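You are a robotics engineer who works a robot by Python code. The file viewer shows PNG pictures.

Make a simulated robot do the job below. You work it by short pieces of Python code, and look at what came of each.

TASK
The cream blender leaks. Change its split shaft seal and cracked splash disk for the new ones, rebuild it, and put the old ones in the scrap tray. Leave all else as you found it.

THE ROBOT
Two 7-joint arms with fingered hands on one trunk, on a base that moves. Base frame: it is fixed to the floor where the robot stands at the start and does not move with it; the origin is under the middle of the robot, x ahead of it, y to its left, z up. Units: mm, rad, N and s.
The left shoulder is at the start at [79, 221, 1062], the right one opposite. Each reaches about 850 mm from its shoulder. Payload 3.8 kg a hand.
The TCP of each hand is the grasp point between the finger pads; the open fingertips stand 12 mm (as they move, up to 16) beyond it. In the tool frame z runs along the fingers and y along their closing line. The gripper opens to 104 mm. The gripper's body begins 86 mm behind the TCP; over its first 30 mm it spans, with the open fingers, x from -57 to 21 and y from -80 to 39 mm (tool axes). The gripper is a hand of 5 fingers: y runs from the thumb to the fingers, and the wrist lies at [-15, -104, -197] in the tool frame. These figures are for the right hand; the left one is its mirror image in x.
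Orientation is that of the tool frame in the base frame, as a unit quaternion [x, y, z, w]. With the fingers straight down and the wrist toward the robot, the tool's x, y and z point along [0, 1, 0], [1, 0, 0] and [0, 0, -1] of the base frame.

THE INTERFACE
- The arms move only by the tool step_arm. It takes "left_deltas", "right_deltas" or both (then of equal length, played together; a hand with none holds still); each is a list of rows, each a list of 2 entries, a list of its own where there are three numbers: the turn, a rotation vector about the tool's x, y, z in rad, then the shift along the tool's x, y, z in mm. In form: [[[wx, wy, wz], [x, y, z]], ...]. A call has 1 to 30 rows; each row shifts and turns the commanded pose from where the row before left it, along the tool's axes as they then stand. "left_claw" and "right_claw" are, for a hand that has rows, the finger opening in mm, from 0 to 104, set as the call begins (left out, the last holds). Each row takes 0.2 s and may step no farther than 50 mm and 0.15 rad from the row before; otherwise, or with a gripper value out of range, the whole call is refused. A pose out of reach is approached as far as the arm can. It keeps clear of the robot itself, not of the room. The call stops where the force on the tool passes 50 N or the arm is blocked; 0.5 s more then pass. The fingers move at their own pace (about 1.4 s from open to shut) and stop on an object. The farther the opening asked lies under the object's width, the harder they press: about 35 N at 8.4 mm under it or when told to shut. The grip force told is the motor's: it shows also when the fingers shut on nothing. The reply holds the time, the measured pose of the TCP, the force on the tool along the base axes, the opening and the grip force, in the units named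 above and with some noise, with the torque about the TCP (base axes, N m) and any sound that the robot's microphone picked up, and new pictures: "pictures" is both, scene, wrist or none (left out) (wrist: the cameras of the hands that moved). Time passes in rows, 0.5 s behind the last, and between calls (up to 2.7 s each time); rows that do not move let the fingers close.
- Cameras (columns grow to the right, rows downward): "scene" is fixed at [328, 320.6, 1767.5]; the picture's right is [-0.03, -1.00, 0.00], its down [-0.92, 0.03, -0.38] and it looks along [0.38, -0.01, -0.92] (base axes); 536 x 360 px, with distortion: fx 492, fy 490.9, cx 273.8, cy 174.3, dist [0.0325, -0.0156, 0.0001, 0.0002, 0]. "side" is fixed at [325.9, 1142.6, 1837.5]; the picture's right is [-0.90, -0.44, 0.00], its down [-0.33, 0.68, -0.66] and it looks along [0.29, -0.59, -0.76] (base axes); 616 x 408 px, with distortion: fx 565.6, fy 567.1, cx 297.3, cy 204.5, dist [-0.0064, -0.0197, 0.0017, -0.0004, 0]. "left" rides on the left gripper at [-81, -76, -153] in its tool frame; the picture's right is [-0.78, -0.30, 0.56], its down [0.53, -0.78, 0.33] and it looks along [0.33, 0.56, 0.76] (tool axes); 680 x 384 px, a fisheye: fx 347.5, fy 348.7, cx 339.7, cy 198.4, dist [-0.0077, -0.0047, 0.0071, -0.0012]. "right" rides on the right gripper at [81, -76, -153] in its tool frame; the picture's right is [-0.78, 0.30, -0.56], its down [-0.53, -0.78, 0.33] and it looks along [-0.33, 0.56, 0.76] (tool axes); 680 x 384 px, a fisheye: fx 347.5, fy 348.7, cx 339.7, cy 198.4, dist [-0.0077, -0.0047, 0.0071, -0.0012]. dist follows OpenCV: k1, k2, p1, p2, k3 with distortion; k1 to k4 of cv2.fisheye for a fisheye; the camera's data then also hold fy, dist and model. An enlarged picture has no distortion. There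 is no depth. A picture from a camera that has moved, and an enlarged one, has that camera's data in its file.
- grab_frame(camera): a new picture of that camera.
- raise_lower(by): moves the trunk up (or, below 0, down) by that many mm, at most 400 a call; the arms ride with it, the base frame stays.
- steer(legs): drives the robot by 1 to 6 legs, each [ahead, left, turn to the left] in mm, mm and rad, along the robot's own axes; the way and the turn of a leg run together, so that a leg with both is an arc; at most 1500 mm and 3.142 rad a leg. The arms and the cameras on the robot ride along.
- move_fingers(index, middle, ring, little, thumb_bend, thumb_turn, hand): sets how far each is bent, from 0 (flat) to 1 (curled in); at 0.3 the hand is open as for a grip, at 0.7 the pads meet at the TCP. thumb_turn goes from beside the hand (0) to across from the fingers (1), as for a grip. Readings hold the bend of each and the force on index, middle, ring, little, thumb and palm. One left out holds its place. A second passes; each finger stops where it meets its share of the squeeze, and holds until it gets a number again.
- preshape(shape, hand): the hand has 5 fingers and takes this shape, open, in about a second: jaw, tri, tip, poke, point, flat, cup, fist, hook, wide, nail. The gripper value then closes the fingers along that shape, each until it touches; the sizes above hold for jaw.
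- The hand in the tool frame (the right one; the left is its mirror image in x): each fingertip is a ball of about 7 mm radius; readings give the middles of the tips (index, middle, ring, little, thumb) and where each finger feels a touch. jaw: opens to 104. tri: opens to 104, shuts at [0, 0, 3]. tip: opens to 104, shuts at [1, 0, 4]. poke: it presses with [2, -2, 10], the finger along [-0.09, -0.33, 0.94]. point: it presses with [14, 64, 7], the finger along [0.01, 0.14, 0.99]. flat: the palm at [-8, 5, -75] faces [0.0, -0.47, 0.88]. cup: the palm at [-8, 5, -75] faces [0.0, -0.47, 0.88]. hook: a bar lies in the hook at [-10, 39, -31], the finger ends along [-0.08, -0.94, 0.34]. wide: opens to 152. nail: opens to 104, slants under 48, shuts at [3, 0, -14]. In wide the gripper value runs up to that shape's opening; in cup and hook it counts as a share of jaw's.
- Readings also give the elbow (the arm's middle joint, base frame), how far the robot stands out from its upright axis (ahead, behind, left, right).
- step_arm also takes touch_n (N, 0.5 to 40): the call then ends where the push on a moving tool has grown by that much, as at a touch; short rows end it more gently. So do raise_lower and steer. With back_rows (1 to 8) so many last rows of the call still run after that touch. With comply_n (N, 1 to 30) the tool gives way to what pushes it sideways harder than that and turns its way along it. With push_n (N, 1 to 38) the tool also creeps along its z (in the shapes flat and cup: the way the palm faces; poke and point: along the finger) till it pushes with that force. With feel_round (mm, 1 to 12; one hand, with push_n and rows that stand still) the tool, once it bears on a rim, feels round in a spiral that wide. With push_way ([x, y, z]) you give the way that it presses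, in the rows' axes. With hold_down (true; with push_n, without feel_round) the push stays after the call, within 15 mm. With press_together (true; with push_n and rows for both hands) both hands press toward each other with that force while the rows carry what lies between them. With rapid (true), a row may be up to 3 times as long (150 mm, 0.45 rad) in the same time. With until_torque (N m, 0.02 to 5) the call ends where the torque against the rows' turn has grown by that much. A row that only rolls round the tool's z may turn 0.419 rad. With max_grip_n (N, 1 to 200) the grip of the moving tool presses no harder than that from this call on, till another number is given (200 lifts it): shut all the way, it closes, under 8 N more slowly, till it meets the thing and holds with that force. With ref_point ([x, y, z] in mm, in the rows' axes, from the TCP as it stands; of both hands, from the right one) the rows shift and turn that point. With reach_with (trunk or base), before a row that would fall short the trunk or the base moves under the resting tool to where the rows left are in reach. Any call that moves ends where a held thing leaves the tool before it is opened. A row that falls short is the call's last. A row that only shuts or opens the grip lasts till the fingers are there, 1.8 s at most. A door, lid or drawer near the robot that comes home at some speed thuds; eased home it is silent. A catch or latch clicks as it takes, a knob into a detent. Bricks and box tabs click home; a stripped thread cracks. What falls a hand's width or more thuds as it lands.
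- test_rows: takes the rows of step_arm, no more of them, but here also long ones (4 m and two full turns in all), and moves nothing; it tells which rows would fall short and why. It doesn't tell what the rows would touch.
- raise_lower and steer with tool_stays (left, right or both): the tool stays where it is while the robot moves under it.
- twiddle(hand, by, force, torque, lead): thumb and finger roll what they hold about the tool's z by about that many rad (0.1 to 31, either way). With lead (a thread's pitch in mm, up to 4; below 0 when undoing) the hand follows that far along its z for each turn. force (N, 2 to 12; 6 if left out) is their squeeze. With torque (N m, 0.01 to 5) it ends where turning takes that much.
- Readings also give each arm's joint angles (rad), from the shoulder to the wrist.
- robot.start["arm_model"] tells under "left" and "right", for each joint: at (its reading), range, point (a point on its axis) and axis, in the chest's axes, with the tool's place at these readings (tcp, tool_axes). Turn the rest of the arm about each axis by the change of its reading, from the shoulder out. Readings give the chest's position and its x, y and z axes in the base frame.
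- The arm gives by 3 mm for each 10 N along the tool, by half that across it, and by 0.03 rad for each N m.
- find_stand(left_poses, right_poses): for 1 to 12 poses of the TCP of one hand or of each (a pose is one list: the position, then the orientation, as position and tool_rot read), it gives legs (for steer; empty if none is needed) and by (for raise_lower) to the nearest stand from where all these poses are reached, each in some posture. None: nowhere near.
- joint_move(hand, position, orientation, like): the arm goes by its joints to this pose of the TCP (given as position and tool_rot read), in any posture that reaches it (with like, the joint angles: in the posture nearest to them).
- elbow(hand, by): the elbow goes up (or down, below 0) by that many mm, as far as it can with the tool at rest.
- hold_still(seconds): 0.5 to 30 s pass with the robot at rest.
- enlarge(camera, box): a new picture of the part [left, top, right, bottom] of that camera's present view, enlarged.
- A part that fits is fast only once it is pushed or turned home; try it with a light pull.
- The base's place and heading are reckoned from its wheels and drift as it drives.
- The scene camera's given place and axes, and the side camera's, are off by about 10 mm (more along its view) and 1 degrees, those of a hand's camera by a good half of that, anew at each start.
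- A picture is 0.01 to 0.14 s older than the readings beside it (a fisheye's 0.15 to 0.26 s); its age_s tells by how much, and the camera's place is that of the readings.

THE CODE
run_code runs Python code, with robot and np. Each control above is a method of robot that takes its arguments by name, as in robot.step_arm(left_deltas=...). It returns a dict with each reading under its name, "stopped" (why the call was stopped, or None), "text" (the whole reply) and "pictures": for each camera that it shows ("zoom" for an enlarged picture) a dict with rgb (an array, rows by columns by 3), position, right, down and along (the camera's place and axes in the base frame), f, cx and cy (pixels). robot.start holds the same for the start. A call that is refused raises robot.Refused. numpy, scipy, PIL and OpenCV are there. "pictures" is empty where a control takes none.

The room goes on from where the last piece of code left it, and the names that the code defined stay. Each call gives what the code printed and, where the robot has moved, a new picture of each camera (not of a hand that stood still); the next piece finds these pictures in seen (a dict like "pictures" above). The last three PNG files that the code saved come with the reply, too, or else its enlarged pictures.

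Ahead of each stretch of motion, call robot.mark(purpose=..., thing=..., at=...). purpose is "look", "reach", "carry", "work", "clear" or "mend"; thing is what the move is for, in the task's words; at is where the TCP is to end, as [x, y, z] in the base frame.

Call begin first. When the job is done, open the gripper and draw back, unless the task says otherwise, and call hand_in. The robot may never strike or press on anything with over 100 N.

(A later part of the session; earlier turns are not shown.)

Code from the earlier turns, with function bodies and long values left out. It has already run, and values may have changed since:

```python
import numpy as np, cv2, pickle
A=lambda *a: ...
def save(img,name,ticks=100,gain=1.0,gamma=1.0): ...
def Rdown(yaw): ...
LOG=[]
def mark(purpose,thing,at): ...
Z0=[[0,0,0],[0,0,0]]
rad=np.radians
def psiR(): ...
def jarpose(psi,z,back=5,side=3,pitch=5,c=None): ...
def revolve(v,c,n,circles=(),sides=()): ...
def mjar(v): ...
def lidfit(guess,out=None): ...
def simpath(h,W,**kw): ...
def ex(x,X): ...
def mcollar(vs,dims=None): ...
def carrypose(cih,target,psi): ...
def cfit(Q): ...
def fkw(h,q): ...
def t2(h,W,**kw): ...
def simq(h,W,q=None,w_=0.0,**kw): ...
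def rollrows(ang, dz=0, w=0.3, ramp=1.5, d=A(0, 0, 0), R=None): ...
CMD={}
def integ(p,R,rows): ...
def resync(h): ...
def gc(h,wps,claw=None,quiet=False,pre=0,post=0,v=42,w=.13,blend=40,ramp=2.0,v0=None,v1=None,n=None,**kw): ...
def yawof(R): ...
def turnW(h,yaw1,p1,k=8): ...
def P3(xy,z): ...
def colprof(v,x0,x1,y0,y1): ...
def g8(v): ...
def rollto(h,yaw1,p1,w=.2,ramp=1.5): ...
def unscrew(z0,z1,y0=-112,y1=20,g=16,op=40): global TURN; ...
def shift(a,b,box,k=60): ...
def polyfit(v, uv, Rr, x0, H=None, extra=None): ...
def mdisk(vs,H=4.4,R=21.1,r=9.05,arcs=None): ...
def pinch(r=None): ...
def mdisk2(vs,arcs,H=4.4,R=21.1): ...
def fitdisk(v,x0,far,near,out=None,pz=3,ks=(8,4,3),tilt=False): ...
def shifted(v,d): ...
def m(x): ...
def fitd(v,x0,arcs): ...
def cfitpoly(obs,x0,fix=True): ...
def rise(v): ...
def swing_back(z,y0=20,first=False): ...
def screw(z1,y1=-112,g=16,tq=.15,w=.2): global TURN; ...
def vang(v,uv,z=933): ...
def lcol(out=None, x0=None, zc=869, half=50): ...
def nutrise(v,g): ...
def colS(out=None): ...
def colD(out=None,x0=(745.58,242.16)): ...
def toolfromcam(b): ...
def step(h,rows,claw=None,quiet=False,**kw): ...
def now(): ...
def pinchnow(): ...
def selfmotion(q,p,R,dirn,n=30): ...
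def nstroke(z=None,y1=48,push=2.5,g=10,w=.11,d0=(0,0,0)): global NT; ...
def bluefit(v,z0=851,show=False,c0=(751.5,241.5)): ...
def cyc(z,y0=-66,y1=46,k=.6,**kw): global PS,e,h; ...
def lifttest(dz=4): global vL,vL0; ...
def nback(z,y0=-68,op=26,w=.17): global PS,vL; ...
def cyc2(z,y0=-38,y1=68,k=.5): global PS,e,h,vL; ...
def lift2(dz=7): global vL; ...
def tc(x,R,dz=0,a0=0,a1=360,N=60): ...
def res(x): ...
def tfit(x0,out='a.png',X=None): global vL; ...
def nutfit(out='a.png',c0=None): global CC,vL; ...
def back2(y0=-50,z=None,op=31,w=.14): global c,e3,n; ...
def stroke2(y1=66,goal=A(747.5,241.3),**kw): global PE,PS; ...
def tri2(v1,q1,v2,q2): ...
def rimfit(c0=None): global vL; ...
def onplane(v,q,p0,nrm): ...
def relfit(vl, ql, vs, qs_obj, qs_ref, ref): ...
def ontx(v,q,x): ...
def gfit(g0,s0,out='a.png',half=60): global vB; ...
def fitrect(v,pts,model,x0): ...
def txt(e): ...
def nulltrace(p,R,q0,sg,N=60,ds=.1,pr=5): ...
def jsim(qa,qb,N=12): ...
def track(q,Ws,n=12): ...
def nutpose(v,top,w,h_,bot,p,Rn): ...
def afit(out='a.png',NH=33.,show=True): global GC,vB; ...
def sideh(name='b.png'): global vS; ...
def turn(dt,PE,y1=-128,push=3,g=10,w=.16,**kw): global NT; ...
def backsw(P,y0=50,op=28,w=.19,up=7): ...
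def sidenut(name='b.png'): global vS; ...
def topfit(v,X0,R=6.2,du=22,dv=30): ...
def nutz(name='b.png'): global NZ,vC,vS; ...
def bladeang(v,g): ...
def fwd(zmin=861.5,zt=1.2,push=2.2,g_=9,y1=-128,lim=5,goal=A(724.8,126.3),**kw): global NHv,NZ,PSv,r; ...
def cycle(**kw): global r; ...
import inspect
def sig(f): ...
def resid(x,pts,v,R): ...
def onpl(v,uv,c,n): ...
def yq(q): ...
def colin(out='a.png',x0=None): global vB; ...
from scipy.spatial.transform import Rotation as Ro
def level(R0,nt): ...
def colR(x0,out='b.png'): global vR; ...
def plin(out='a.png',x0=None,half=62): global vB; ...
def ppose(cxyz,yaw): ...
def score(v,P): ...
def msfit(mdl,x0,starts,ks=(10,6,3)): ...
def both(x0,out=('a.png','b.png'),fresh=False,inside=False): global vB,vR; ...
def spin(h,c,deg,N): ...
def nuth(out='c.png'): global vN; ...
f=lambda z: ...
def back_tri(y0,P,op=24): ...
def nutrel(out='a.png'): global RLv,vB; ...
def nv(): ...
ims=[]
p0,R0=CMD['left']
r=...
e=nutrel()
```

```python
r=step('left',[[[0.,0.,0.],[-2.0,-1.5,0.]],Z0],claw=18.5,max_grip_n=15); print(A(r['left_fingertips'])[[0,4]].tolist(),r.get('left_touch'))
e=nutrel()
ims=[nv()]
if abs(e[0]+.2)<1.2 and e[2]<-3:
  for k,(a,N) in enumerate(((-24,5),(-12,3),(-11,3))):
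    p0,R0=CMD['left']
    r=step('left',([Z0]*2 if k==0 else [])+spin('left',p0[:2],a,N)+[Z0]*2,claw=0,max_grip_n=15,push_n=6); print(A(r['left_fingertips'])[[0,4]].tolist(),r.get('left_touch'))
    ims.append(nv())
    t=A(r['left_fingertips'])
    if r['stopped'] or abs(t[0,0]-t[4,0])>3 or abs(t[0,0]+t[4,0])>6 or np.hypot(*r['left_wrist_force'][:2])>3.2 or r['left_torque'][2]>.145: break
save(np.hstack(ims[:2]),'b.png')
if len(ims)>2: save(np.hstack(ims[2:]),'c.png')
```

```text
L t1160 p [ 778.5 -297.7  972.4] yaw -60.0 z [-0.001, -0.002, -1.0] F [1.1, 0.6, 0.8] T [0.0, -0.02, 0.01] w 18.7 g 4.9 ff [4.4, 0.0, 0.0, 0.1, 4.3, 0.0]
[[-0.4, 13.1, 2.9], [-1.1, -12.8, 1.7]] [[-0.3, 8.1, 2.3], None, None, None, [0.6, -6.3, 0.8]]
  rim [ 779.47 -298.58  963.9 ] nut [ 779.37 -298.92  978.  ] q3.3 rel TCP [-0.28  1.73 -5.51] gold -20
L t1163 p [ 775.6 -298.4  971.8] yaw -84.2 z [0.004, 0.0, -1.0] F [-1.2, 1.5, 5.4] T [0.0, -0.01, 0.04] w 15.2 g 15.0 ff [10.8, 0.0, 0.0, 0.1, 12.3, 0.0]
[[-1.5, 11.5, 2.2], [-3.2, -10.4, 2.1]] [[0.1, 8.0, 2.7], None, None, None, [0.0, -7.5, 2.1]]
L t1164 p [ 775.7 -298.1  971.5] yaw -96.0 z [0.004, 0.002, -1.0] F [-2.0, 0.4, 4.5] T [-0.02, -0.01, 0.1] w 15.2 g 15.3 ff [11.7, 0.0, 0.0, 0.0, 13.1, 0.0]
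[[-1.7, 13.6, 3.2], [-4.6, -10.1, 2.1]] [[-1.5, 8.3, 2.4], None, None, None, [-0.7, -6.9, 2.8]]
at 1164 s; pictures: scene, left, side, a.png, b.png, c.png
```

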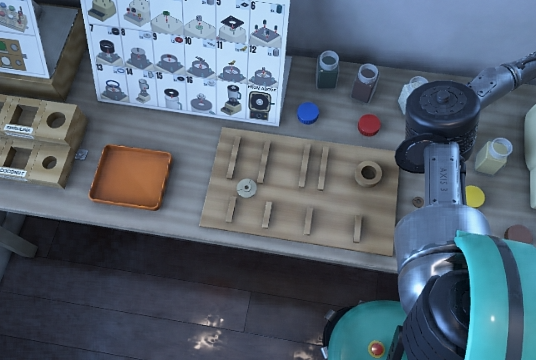

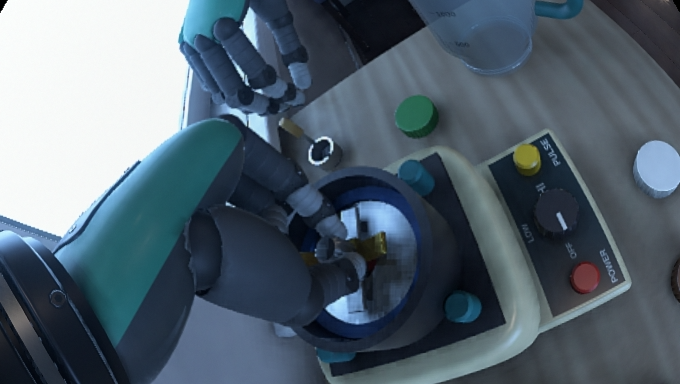

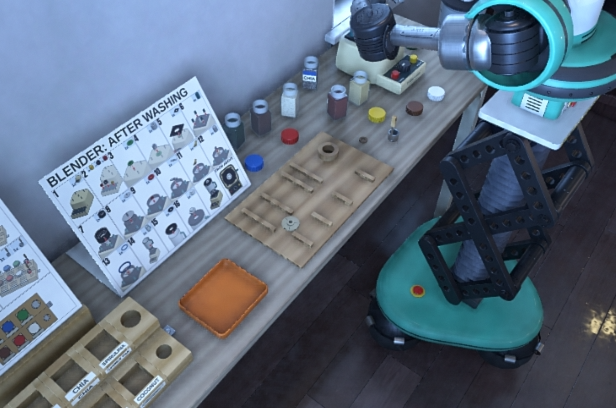

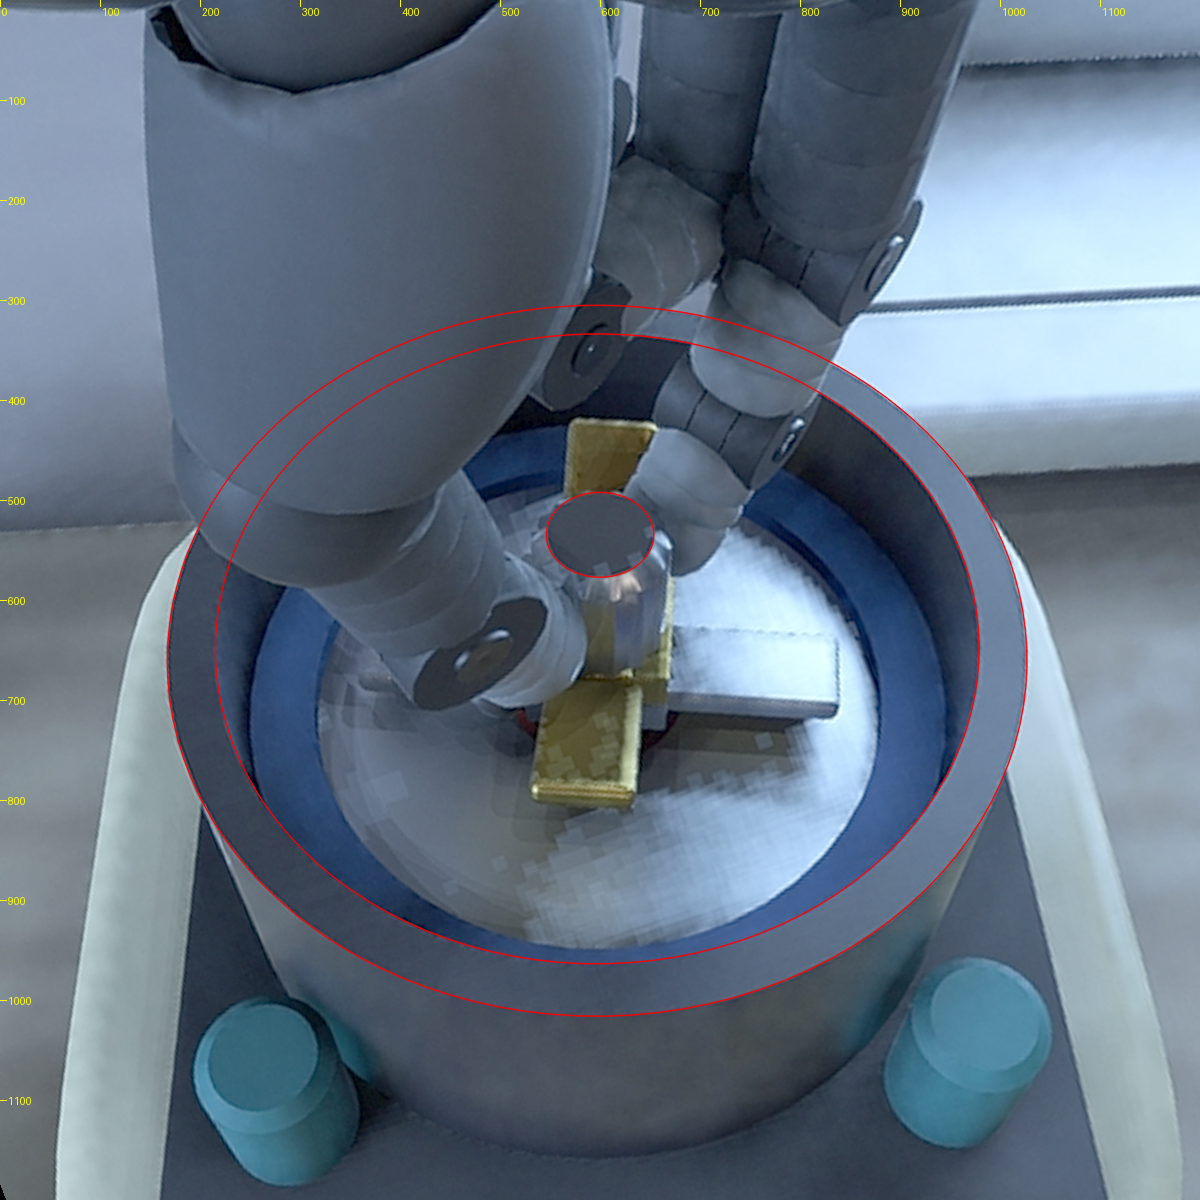

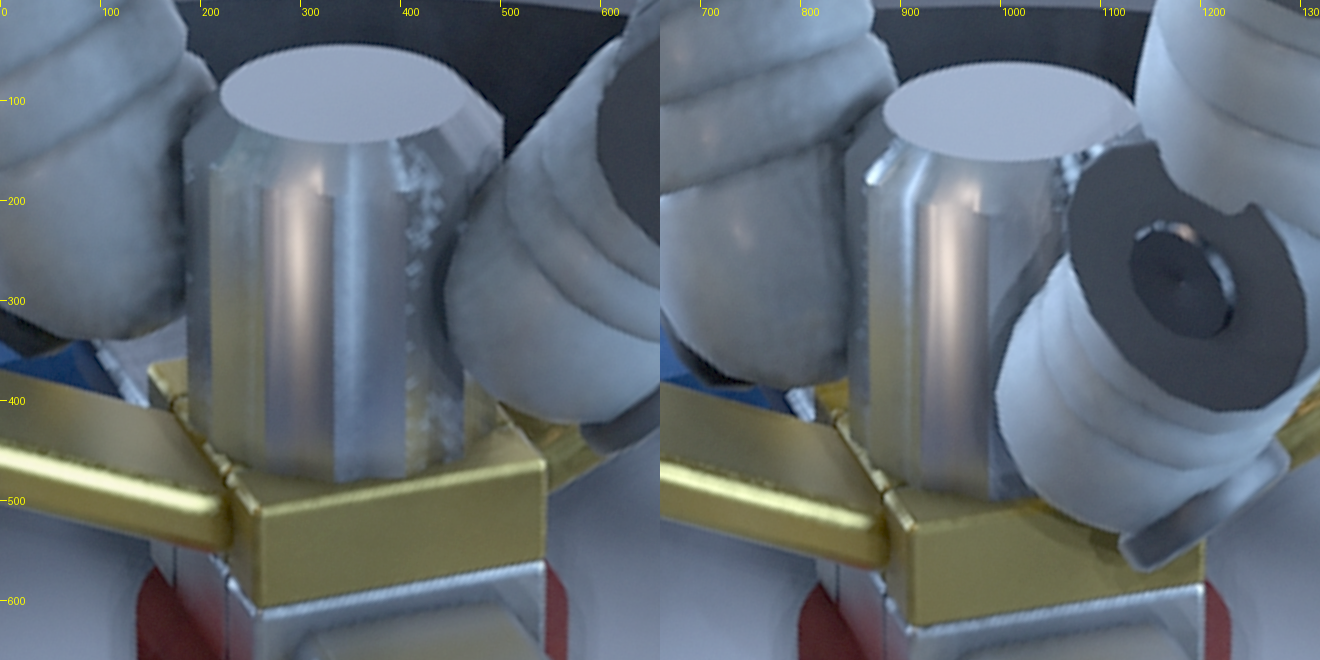

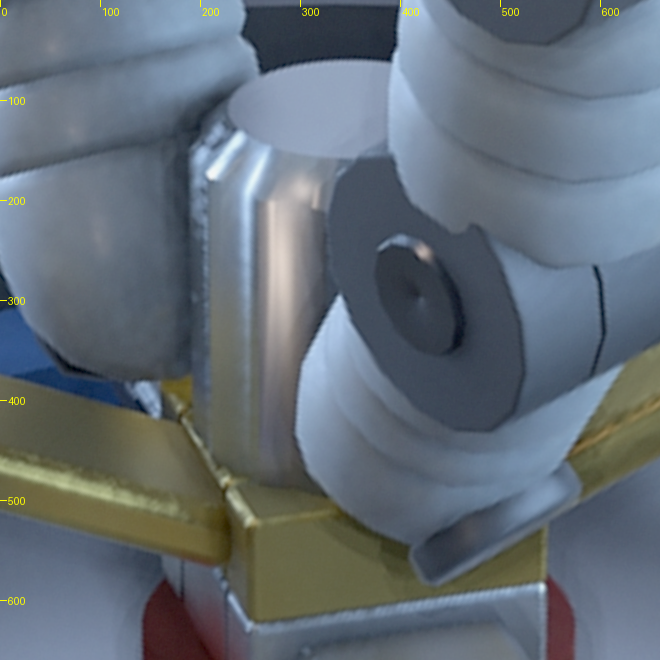

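```python
mark('clear','blade nut',(770,-270,1010))
r=step('left',[[[0.,0.,-.05],[0.,0.,-1.5]],Z0,[[0.,0.,0.],[0.,0.,-4.]],[[0.,0.,0.],[0.,0.,-9.]],[[0.,0.,0.],[0.,0.,-9.]]],claw=28)
x,rl,rr=both([0,0,-17.2,0,0],fresh=True,inside=True)
def RR(q): return Ro.from_quat(q).as_matrix()
for i,r_ in enumerate(LOG[:75]):
    RL=RR(r_['left_tool_rot']); RRr=RR(r_['right_tool_rot'])
    azL=np.degrees(np.arctan2(RL[1,2],RL[0,2])); pL=np.degrees(np.arcsin(-RL[2,2])); azR=np.degrees(np.arctan2(RRr[1,2],RRr[0,2])); pR=np.degrees(np.arcsin(-RRr[2,2]))
    print(i,r_['time_s'],'L',r_['left_position'],round(azL),round(pL),r_['left_gripper_width'],r_['left_gripper_force'],r_['left_torque'][2],'| R',r_['right_position'],round(azR),round(pR),r_['right_gripper_width'],r_['right_gripper_force'],r_['right_wrist_force'],r_['right_torque'][2],(r_['stopped'] or '')[:60])
```

```text
-18 8 126.8 35.3 [-1.7, 0.5, 0.8] 0.03 stopped in row 9 (left hand): the force on the tool changed 
15 33.2 L [802.1, -195.3, 943.0] -99 63 95.9 0.1 -0.07 | R [774.3, -300.6, 1084.1] -18 8 126.8 34.9 [-0.8, -0.7, 0.8] -0.09 stopped in row 7 (left hand): the force on the tool changed 
16 35.0 L [802.8, -195.4, 937.8] -100 61 0.1 0.1 -0.28 | R [772.9, -298.3, 1083.5] -18 8 126.8 35.9 [-2.2, -3.5, -1.2] 0.02 
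17 37.2 L [802.6, -197.1, 940.6] -101 60 96.1 0.0 -0.1 | R [778.4, -299.6, 1086.8] -18 7 126.4 36.8 [1.2, 1.1, -8.9] -0.08 stopped in row 7 (right hand): the force on the tool changed
18 39.3 L [782.8, -196.0, 939.3] -101 60 96.1 0.1 -0.07 | R [767.8, -299.9, 1087.2] -17 5 126.4 35.5 [2.4, -0.6, -6.6] 0.04 
19 41.2 L [782.7, -197.7, 942.0] -100 61 96.1 0.1 -0.02 | R [768.1, -299.9, 1084.1] -17 5 126.4 33.9 [2.9, -0.7, -4.3] 0.01 
20 42.7 L [783.3, -197.9, 932.0] -100 59 0.0 0.0 -0.17 | R [768.0, -299.5, 1084.2] -18 5 126.4 33.5 [3.6, -1.9, -4.4] 0.02 
21 46.5 L [804.9, -197.8, 979.0] -105 22 95.9 0.0 -0.02 | R [768.0, -299.9, 1084.0] -17 5 126.4 33.8 [2.5, -0.1, -4.4] 0.04 
22 47.4 L [804.9, -197.8, 978.9] -105 22 126.8 0.0 0.02 | R [768.1, -299.9, 1084.0] -17 5 126.4 33.7 [2.3, 0.8, -4.2] 0.0 
23 49.5 L [787.6, -281.8, 963.0] -118 20 128.1 0.1 0.01 | R [767.7, -301.1, 1095.6] -17 6 126.3 34.7 [1.8, 1.0, -9.8] 0.03 
24 51.0 L [779.5, -296.7, 959.5] -118 20 128.0 0.0 0.0 | R [767.7, -301.0, 1095.6] -17 6 126.3 34.4 [2.7, 0.5, -7.0] 0.01 
25 52.4 L [779.2, -295.7, 958.5] -118 20 97.7 35.0 -0.02 | R [768.1, -301.4, 1095.7] -18 5 126.2 33.3 [3.4, -1.3, -7.4] -0.07 
26 55.1 L [778.6, -299.5, 966.4] -118 20 94.1 35.5 0.02 | R [769.6, -301.8, 1113.8] -18 5 125.4 38.3 [10.6, -3.9, -29.2] -0.08 
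27 56.6 L [777.7, -298.3, 964.7] -118 20 94.4 35.1 -0.21 | R [767.4, -298.9, 1106.6] -18 5 125.5 31.7 [5.3, -0.2, 7.8] 0.07 
28 59.3 L [781.4, -291.0, 959.1] -118 24 94.5 34.8 -0.13 | R [767.9, -302.5, 1099.6] -18 4 125.2 33.7 [4.3, -3.6, -8.3] 0.07 
29 61.8 L [780.2, -292.3, 957.8] -118 24 94.5 35.2 0.05 | R [768.5, -305.6, 1100.8] 2 4 125.1 30.7 [7.0, -1.9, -7.6] -0.14 
30 62.9 L [780.5, -292.1, 961.2] -118 24 94.3 34.3 0.01 | R [767.6, -306.5, 1102.9] 2 5 125.2 32.0 [7.2, -2.8, -13.0] -0.15 
31 64.4 L [778.9, -289.7, 979.1] -118 23 94.2 34.7 0.05 | R [768.0, -302.1, 1121.8] 3 5 125.2 33.4 [4.0, -0.1, -10.9] -0.15 
32 68.3 L [781.4, -289.8, 977.6] -118 23 94.8 34.8 0.06 | R [783.4, -306.7, 1123.0] 101 4 123.7 27.1 [0.9, 2.2, -11.5] -0.05 
33 75.1 L [780.8, -289.0, 977.0] -118 23 124.3 0.1 0.02 | R [767.2, -299.9, 1124.4] -17 4 118.6 29.2 [-0.6, -0.6, -6.6] -0.01 
34 76.4 L [766.5, -297.9, 977.3] -120 17 123.7 0.0 -0.06 | R [767.3, -300.2, 1124.4] -17 4 118.6 28.8 [0.7, -0.5, -7.5] 0.01 
35 77.8 L [767.7, -300.2, 977.2] -120 17 98.2 34.9 0.0 | R [768.2, -300.7, 1123.9] -17 4 118.6 28.5 [1.2, -1.6, -7.8] -0.01 
36 79.3 L [776.9, -293.6, 978.7] -118 22 98.1 34.9 -0.01 | R [757.8, -298.8, 1123.7] -17 -3 118.5 29.0 [2.5, -2.6, -8.1] -0.09 
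37 83.8 L [778.7, -292.8, 979.3] -118 22 94.6 35.2 0.11 | R [783.0, -316.5, 1126.2] 101 -3 117.0 25.4 [0.3, 0.7, -10.9] -0.13 
38 84.8 L [776.9, -293.4, 978.6] -118 22 99.7 35.9 0.0 | R [783.4, -316.7, 1126.6] 101 -3 117.0 26.5 [2.1, 0.6, -9.6] -0.04 
39 86.6 L [778.2, -294.2, 960.9] -118 22 99.7 35.2 -0.02 | R [785.8, -318.1, 1106.8] 101 -3 117.0 25.0 [0.5, 0.1, -5.0] 0.0 
40 88.8 L [777.9, -294.7, 949.0] -118 22 99.6 34.3 -0.06 | R [784.9, -318.0, 1095.3] 101 -3 116.9 25.3 [0.0, -1.2, -1.1] 0.05 stopped in row 7 (right hand): the force on the tool changed
41 94.1 L [777.8, -294.8, 949.1] -118 22 99.4 34.4 0.08 | R [770.5, -294.8, 1080.4] -6 5 151.6 0.1 [0.6, 1.0, 0.3] -0.03 
42 95.5 L [778.9, -293.4, 951.0] -118 22 99.4 34.5 0.06 | R [770.4, -295.9, 1079.1] -7 5 125.3 21.9 [-1.9, -3.6, 1.5] -0.12 
43 99.7 L [778.8, -293.8, 950.6] -118 22 99.2 33.9 0.1 | R [781.1, -311.2, 1084.1] 100 5 119.8 22.2 [0.8, -1.6, -4.0] -0.08 
44 100.9 L [778.6, -293.8, 950.8] -118 22 99.2 33.4 0.02 | R [780.4, -312.4, 1083.2] 101 4 119.7 22.3 [-1.3, -0.2, -7.5] -0.04 stopped in row 4 (right hand): the force on the tool changed
45 101.6 L [778.6, -293.8, 950.9] -118 22 99.2 33.5 0.04 | R [780.7, -312.5, 1083.3] 100 4 115.9 30.0 [0.3, 0.4, -6.7] -0.05 
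46 106.5 L [778.9, -294.6, 950.1] -118 22 114.5 0.0 -0.01 | R [761.1, -296.3, 1085.9] 0 3 112.8 29.7 [0.7, -1.6, -6.8] 0.03 
47 107.6 L [778.9, -293.0, 950.6] -118 22 97.5 34.9 -0.03 | R [761.3, -296.7, 1086.4] 0 4 112.7 30.6 [-0.6, -4.1, -8.8] 0.01 
48 109.9 L [778.4, -294.9, 948.9] -118 22 97.3 35.4 0.02 | R [771.5, -296.8, 1082.3] 0 3 141.3 0.1 [-0.4, -0.1, -0.2] 0.0 
49 110.6 L [778.6, -294.8, 948.6] -118 22 97.3 35.5 -0.03 | R [770.9, -297.0, 1081.7] 0 4 130.2 6.3 [-2.1, -1.1, 0.6] -0.01 
50 114.8 L [779.8, -295.1, 950.7] -118 22 97.7 34.2 0.08 | R [780.8, -312.2, 1086.5] 112 3 120.3 18.0 [-1.9, 0.8, -4.7] -0.08 
51 116.2 L [781.5, -295.3, 951.2] -117 22 97.7 35.1 0.06 | R [783.1, -311.4, 1088.2] 112 3 119.0 17.8 [0.6, 0.8, -7.4] -0.12 stopped in row 4 (right hand): the force on the tool changed
52 121.4 L [781.3, -294.0, 952.6] -118 22 117.5 0.2 -0.04 | R [763.8, -299.4, 1087.3] 0 3 118.2 18.1 [1.5, -1.0, -8.5] 0.05 
53 122.7 L [780.1, -293.7, 952.4] -118 22 94.6 35.3 -0.1 | R [764.2, -299.7, 1087.5] 0 3 118.3 18.0 [1.0, -2.8, -7.8] 0.05 
54 125.4 L [780.3, -292.8, 950.8] -118 22 94.7 35.5 -0.02 | R [769.2, -297.2, 1085.1] 0 4 139.6 0.1 [1.0, 0.4, 0.0] -0.02 
55 126.7 L [780.7, -293.6, 952.5] -118 21 94.0 35.1 0.08 | R [768.2, -297.3, 1086.7] 0 4 118.1 18.0 [-1.6, -2.6, 1.6] -0.15 
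56 130.9 L [781.7, -293.5, 952.1] -118 22 94.8 35.4 -0.02 | R [787.4, -315.7, 1092.4] 113 2 115.6 18.2 [-1.1, 0.5, -3.7] -0.01 
57 132.0 L [781.1, -293.5, 950.7] -118 22 94.9 34.4 -0.03 | R [786.4, -314.6, 1086.9] 112 3 115.7 17.7 [-1.8, -1.5, -2.0] 0.05 
58 135.4 L [781.2, -293.6, 950.5] -118 22 94.4 35.0 -0.11 | R [775.0, -303.8, 1048.8] 68 6 141.6 0.0 [-0.2, -0.4, 0.0] 0.03 
59 136.0 L [780.8, -293.7, 950.5] -118 22 94.4 35.0 -0.02 | R [770.3, -303.4, 1047.0] 68 6 141.6 0.1 [-0.3, -0.3, -0.3] -0.02 
60 137.4 L [779.8, -294.1, 951.1] -118 22 94.4 34.8 -0.04 | R [770.7, -305.7, 1046.8] 68 6 120.1 32.0 [3.9, -2.5, 0.4] -0.12 
61 138.6 L [781.6, -294.5, 951.0] -118 22 94.5 34.9 -0.07 | R [771.5, -304.6, 1059.2] 68 6 115.1 32.3 [2.9, -1.0, -6.0] -0.01 
62 142.1 L [781.4, -294.6, 950.5] -118 22 94.3 35.4 -0.02 | R [553.6, -484.1, 922.1] 42 6 113.8 31.6 [-0.1, 0.5, -4.6] 0.0 
63 143.1 L [781.2, -294.6, 950.5] -118 22 93.7 34.2 -0.07 | R [555.4, -485.9, 909.7] 42 2 113.8 31.9 [-0.5, 0.1, -5.5] -0.04 
64 145.3 L [781.4, -294.5, 950.7] -118 22 94.0 34.9 -0.06 | R [553.5, -485.2, 891.5] 42 2 114.0 31.9 [0.9, -0.4, -3.8] 0.01 stopped in row 9 (right hand): the force on the tool changed
65 146.5 L [781.4, -294.5, 950.7] -118 22 93.9 35.4 -0.05 | R [554.5, -484.3, 889.5] 42 1 146.7 0.0 [0.2, -0.6, -0.2] 0.0 
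66 148.4 L [781.3, -294.3, 950.7] -118 22 95.5 34.9 0.01 | R [519.4, -532.7, 1060.7] 45 4 150.8 0.1 [0.1, 0.3, -0.4] 0.02 
67 152.8 L [781.3, -294.1, 950.6] -118 22 95.4 35.1 0.01 | R [756.7, -455.4, 955.1] 50 75 9.7 0.1 [0.6, 0.8, -0.6] 0.01 
68 154.3 L [780.4, -292.3, 974.5] -118 22 95.5 35.4 0.0 | R [756.4, -455.7, 955.2] 50 75 9.7 0.1 [-0.7, 0.5, 0.3] -0.02 
69 158.8 L [743.1, 252.1, 867.0] -60 20 95.4 34.9 -0.02 | R [756.5, -455.3, 955.5] 50 75 9.7 0.0 [1.0, 0.6, 0.5] 0.0 
70 160.8 L [742.9, 249.8, 855.9] -60 20 95.5 34.9 -0.01 | R [756.3, -455.4, 955.3] 50 75 9.7 0.1 [0.0, -0.3, -0.5] 0.01 stopped in row 8 (left hand): the force on the tool changed 
71 162.5 L [742.8, 249.8, 855.5] -60 20 128.8 0.0 0.01 | R [756.2, -455.5, 955.5] 50 75 9.7 0.0 [-0.6, -0.2, 0.4] -0.03 
72 164.2 L [740.7, 245.9, 940.5] -61 22 128.5 0.2 -0.01 | R [756.3, -455.3, 955.3] 50 75 9.7 0.2 [-0.3, -0.3, -0.4] -0.01 
73 165.1 L [740.6, 245.7, 940.6] -61 22 96.0 0.1 -0.03 | R [756.3, -455.1, 955.0] 50 75 9.7 0.0 [0.4, -0.4, 0.1] 0.01 
74 170.5 L [778.7, -297.4, 973.8] 179 90 48.0 0.1 0.02 | R [756.5, -455.2, 955.0] 50 75 9.7 0.1 [0.1, 0.1, 0.4] -0.02
at 1166 s; pictures: scene, left, side, a.png, b.png
```

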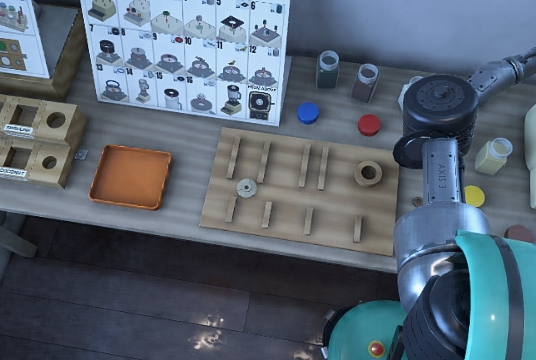

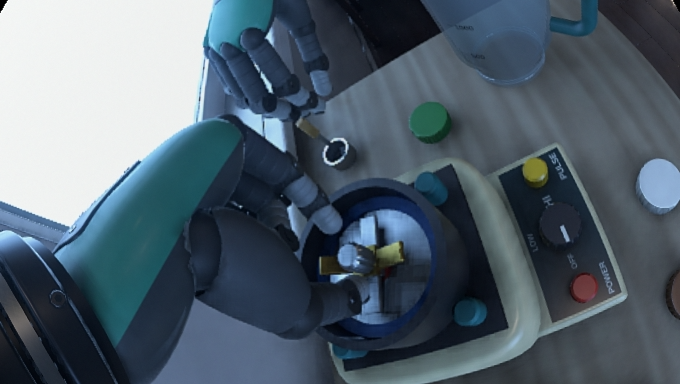

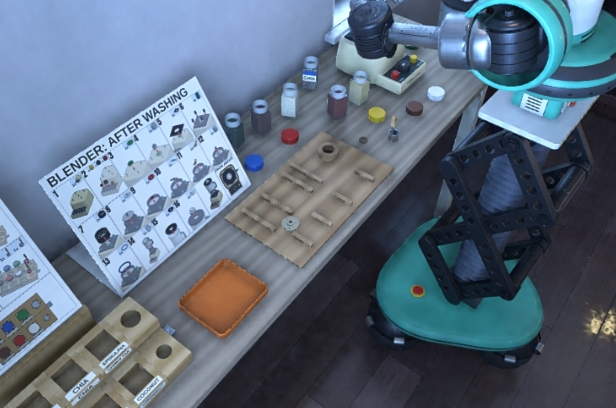

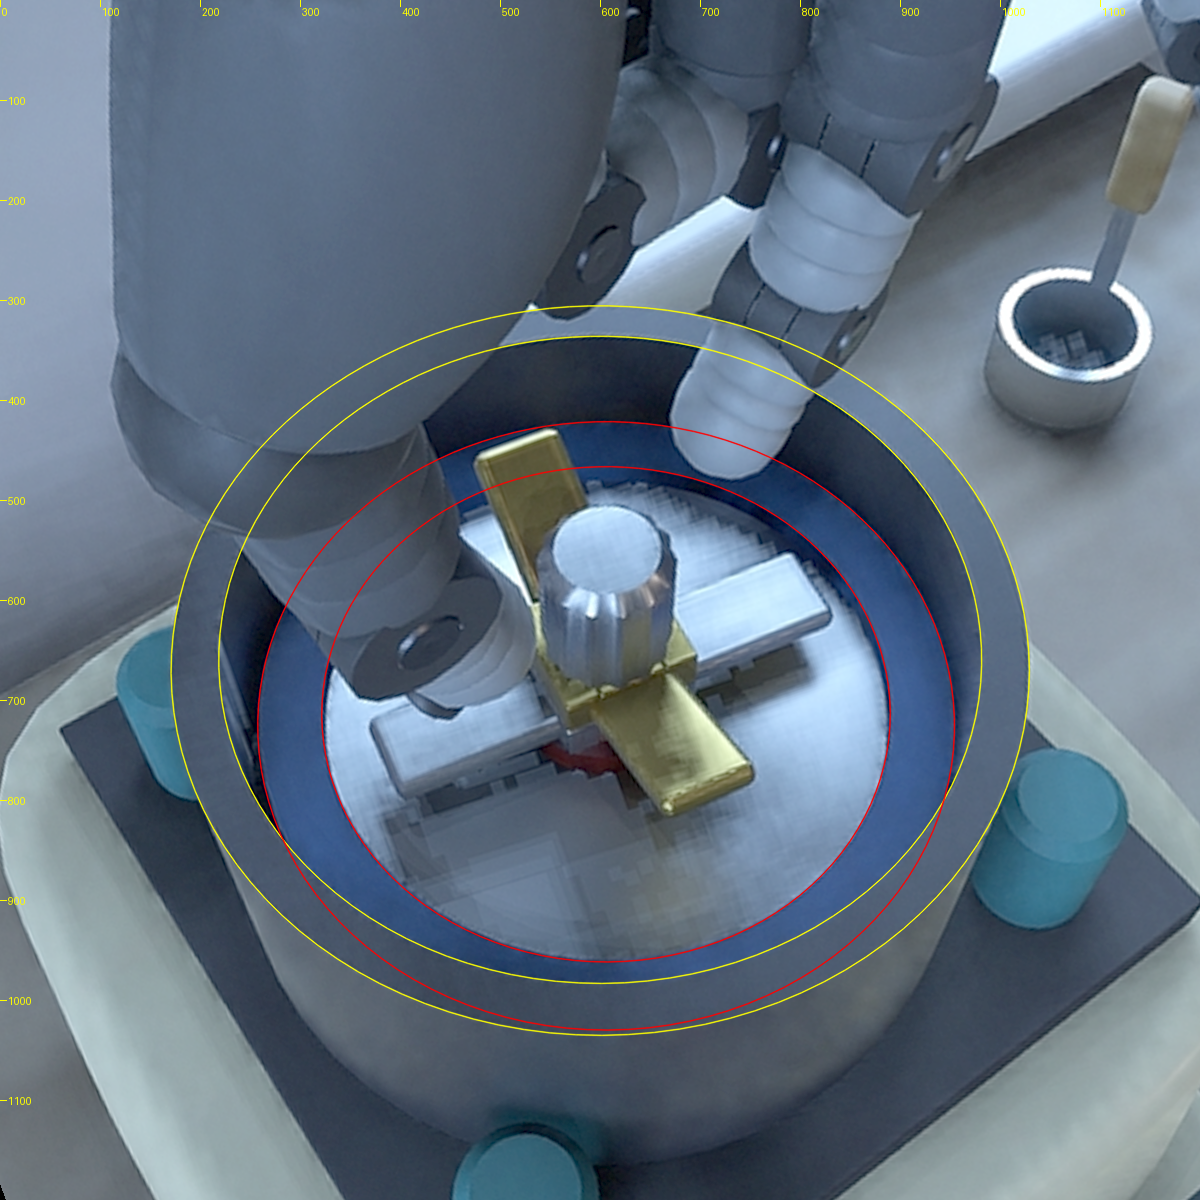

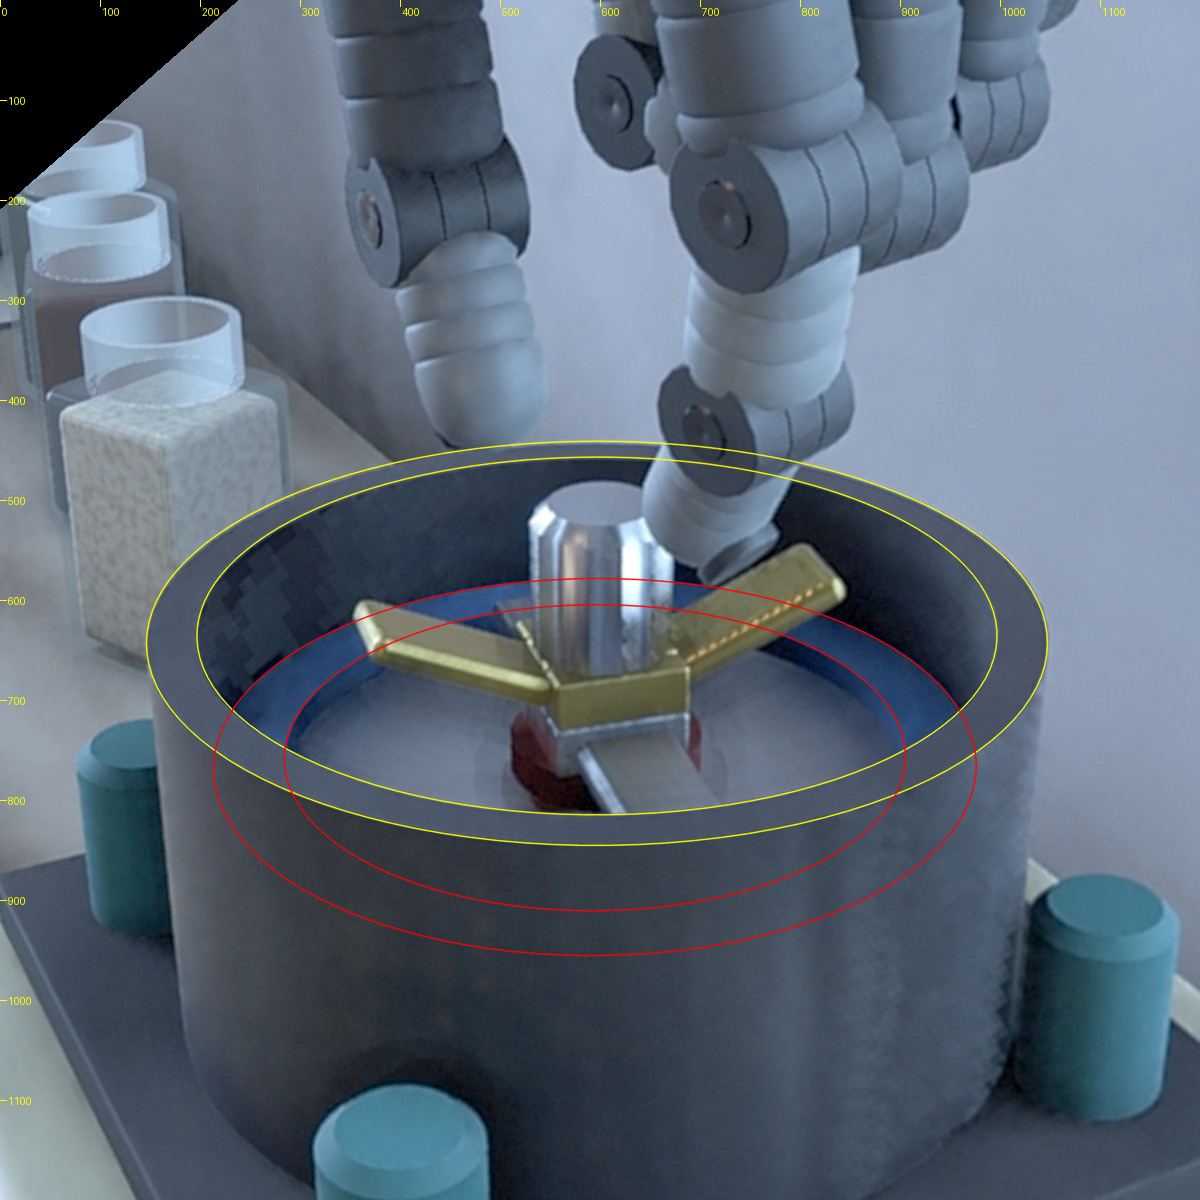

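```python
print(x,rl,rr)
for i,r_ in enumerate(LOG[:15]):
    RL=RR(r_['left_tool_rot']); RRr=RR(r_['right_tool_rot'])
    azL=np.degrees(np.arctan2(RL[1,2],RL[0,2])); pL=np.degrees(np.arcsin(-RL[2,2])); azR=np.degrees(np.arctan2(RRr[1,2],RRr[0,2])); pR=np.degrees(np.arcsin(-RRr[2,2]))
    print(i,r_['time_s'],'L',r_['left_position'],round(azL),round(pL),r_['left_gripper_width'],'| R',r_['right_position'],round(azR),round(pR),r_['right_gripper_width'],r_['right_gripper_force'],r_['right_wrist_force'],r_['right_torque'][2],(r_['stopped'] or '')[:40])
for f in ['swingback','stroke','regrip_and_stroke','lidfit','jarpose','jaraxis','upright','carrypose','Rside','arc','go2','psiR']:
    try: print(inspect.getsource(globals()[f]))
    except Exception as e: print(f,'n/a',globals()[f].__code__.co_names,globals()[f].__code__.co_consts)
for i in (22,23,24,25,40,41,47,53,57,58,60,61,62,64,65,66,67): print(i,'Lq',LOG[i]['left_joint angles'],'Rq',LOG[i]['right_joint angles'],LOG[i]['chest position'])
```

```text
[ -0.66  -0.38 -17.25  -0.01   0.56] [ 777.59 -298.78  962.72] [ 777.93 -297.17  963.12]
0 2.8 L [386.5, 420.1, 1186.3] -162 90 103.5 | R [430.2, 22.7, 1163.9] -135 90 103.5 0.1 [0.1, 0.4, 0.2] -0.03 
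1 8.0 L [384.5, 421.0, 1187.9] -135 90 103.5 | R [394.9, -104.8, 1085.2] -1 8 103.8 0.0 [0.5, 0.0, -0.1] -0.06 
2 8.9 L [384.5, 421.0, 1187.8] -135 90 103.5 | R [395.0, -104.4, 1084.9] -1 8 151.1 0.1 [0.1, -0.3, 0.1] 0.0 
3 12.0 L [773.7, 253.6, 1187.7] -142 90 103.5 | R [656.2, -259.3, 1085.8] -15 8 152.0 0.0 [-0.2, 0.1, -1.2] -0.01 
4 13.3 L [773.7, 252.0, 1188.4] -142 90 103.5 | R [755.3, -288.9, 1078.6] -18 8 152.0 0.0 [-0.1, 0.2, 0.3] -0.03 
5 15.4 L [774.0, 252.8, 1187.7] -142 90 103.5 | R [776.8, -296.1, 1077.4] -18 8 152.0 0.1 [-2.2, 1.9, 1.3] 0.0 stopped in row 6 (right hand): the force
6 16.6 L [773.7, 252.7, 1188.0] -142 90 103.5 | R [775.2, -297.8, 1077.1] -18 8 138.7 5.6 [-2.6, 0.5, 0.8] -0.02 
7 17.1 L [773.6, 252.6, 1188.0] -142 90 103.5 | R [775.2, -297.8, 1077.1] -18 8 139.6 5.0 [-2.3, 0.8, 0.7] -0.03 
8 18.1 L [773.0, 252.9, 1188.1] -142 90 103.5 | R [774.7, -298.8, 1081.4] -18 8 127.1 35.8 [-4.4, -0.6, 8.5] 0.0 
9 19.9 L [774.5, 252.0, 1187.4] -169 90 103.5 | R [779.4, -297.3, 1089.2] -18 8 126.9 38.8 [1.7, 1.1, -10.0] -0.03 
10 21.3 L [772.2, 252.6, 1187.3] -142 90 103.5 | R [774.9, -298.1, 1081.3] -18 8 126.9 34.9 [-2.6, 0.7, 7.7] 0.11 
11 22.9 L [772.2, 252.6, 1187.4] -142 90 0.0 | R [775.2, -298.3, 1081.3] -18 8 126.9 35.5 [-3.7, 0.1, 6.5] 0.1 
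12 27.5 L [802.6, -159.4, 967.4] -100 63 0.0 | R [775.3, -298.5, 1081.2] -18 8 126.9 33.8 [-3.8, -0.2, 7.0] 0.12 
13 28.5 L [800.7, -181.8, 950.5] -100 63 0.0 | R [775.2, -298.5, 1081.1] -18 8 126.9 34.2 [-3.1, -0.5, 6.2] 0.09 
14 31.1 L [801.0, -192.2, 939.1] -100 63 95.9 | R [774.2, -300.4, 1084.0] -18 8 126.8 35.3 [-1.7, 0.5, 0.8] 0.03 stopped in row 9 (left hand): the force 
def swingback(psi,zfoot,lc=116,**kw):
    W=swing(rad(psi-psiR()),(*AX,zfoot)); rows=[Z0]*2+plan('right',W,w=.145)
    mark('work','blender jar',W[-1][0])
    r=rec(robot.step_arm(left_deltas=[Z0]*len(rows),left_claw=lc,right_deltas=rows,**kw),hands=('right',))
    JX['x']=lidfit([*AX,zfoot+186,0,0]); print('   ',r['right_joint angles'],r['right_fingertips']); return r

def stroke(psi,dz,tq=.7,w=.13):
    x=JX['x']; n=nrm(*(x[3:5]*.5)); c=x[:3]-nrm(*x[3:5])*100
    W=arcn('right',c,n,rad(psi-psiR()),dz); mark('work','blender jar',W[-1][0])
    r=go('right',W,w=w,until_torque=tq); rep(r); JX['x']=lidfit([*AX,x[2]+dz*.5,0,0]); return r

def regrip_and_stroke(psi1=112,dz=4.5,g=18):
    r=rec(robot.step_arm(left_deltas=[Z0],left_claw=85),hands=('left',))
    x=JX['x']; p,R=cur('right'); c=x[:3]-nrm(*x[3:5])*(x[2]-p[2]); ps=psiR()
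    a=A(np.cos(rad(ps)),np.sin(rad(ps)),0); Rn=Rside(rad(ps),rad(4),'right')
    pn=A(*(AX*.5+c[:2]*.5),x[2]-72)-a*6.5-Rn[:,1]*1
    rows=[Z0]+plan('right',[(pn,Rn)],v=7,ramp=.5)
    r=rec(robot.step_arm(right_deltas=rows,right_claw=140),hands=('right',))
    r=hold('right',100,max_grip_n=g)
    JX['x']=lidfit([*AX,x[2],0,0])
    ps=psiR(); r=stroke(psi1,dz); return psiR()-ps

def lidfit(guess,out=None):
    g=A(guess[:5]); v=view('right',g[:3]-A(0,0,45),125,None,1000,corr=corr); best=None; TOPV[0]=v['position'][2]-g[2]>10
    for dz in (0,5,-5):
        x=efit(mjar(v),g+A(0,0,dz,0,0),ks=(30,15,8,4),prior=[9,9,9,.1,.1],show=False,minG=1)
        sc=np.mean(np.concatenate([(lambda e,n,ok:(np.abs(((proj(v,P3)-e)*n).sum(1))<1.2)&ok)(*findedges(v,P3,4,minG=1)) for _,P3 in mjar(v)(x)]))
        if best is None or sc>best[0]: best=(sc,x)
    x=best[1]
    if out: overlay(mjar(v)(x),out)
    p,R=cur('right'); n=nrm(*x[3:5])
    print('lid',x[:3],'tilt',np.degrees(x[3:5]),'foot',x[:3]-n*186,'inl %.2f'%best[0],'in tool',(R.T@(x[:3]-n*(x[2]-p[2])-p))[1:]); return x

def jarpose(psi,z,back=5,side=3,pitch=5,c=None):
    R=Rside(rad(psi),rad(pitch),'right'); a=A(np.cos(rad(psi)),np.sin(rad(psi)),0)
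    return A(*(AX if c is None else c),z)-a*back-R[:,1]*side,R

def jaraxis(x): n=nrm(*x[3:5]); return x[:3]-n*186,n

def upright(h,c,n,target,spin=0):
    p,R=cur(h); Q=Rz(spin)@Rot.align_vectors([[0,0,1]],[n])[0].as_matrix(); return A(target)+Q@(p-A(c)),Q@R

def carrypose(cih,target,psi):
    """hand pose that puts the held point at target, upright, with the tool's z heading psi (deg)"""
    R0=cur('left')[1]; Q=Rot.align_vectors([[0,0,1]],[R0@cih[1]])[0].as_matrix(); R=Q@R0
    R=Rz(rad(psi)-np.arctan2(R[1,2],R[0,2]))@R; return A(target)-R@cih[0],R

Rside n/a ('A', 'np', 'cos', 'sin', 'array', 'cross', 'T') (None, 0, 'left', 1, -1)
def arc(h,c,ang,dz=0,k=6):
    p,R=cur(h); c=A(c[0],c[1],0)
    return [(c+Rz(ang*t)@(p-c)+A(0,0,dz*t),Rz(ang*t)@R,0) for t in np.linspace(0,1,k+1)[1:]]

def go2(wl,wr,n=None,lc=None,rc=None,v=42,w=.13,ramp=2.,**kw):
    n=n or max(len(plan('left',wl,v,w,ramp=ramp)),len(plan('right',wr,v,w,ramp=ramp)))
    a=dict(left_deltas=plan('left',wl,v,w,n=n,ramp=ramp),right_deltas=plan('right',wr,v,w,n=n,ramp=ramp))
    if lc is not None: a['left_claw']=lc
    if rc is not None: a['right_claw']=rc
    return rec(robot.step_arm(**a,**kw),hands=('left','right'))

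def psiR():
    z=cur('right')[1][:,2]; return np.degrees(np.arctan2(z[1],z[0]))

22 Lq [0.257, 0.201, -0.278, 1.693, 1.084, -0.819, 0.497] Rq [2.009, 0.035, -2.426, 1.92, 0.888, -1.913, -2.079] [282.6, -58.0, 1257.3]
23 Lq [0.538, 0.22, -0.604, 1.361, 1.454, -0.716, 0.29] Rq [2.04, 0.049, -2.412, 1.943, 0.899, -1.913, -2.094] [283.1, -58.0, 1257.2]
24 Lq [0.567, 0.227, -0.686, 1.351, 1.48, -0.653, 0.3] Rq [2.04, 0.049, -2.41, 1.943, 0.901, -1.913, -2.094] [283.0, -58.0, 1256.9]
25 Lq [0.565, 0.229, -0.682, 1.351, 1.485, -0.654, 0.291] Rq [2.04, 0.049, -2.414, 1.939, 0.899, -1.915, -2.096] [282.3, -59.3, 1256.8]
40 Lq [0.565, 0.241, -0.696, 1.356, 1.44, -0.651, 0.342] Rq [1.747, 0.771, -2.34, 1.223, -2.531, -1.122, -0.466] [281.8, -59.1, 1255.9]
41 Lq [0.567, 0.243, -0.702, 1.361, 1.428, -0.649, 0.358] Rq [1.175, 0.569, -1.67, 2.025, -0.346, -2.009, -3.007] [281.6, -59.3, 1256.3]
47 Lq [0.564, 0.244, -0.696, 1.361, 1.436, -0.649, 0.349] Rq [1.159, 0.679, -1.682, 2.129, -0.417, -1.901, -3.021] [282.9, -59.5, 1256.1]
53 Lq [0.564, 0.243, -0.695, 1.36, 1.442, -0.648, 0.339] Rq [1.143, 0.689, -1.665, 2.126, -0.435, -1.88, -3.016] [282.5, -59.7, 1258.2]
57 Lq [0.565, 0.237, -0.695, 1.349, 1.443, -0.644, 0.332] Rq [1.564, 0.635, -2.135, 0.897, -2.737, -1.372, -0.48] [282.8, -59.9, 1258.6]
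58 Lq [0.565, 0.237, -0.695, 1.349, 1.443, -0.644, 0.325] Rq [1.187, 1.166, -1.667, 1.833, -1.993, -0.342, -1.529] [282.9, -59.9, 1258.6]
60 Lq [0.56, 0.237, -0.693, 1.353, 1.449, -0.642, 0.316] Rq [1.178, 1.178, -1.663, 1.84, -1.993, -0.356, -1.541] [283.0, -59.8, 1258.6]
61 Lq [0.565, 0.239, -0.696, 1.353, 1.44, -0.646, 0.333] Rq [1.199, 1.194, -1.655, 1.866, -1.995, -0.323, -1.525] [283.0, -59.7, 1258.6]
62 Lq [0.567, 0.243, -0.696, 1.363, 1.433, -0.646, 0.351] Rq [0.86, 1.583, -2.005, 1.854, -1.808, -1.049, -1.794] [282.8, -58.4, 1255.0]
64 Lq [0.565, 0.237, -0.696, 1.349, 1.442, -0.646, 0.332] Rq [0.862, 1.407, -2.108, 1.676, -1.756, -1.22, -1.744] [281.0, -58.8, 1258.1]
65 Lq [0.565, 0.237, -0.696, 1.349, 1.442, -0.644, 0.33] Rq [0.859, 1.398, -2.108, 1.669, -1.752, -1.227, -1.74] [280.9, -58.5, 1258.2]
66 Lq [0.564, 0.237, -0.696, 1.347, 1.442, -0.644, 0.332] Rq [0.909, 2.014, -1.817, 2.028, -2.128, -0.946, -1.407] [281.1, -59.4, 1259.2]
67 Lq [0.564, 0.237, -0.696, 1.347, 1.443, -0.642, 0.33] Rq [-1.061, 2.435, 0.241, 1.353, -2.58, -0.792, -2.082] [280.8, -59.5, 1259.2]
at 1166 s; pictures: none, as the robot has not moved
```

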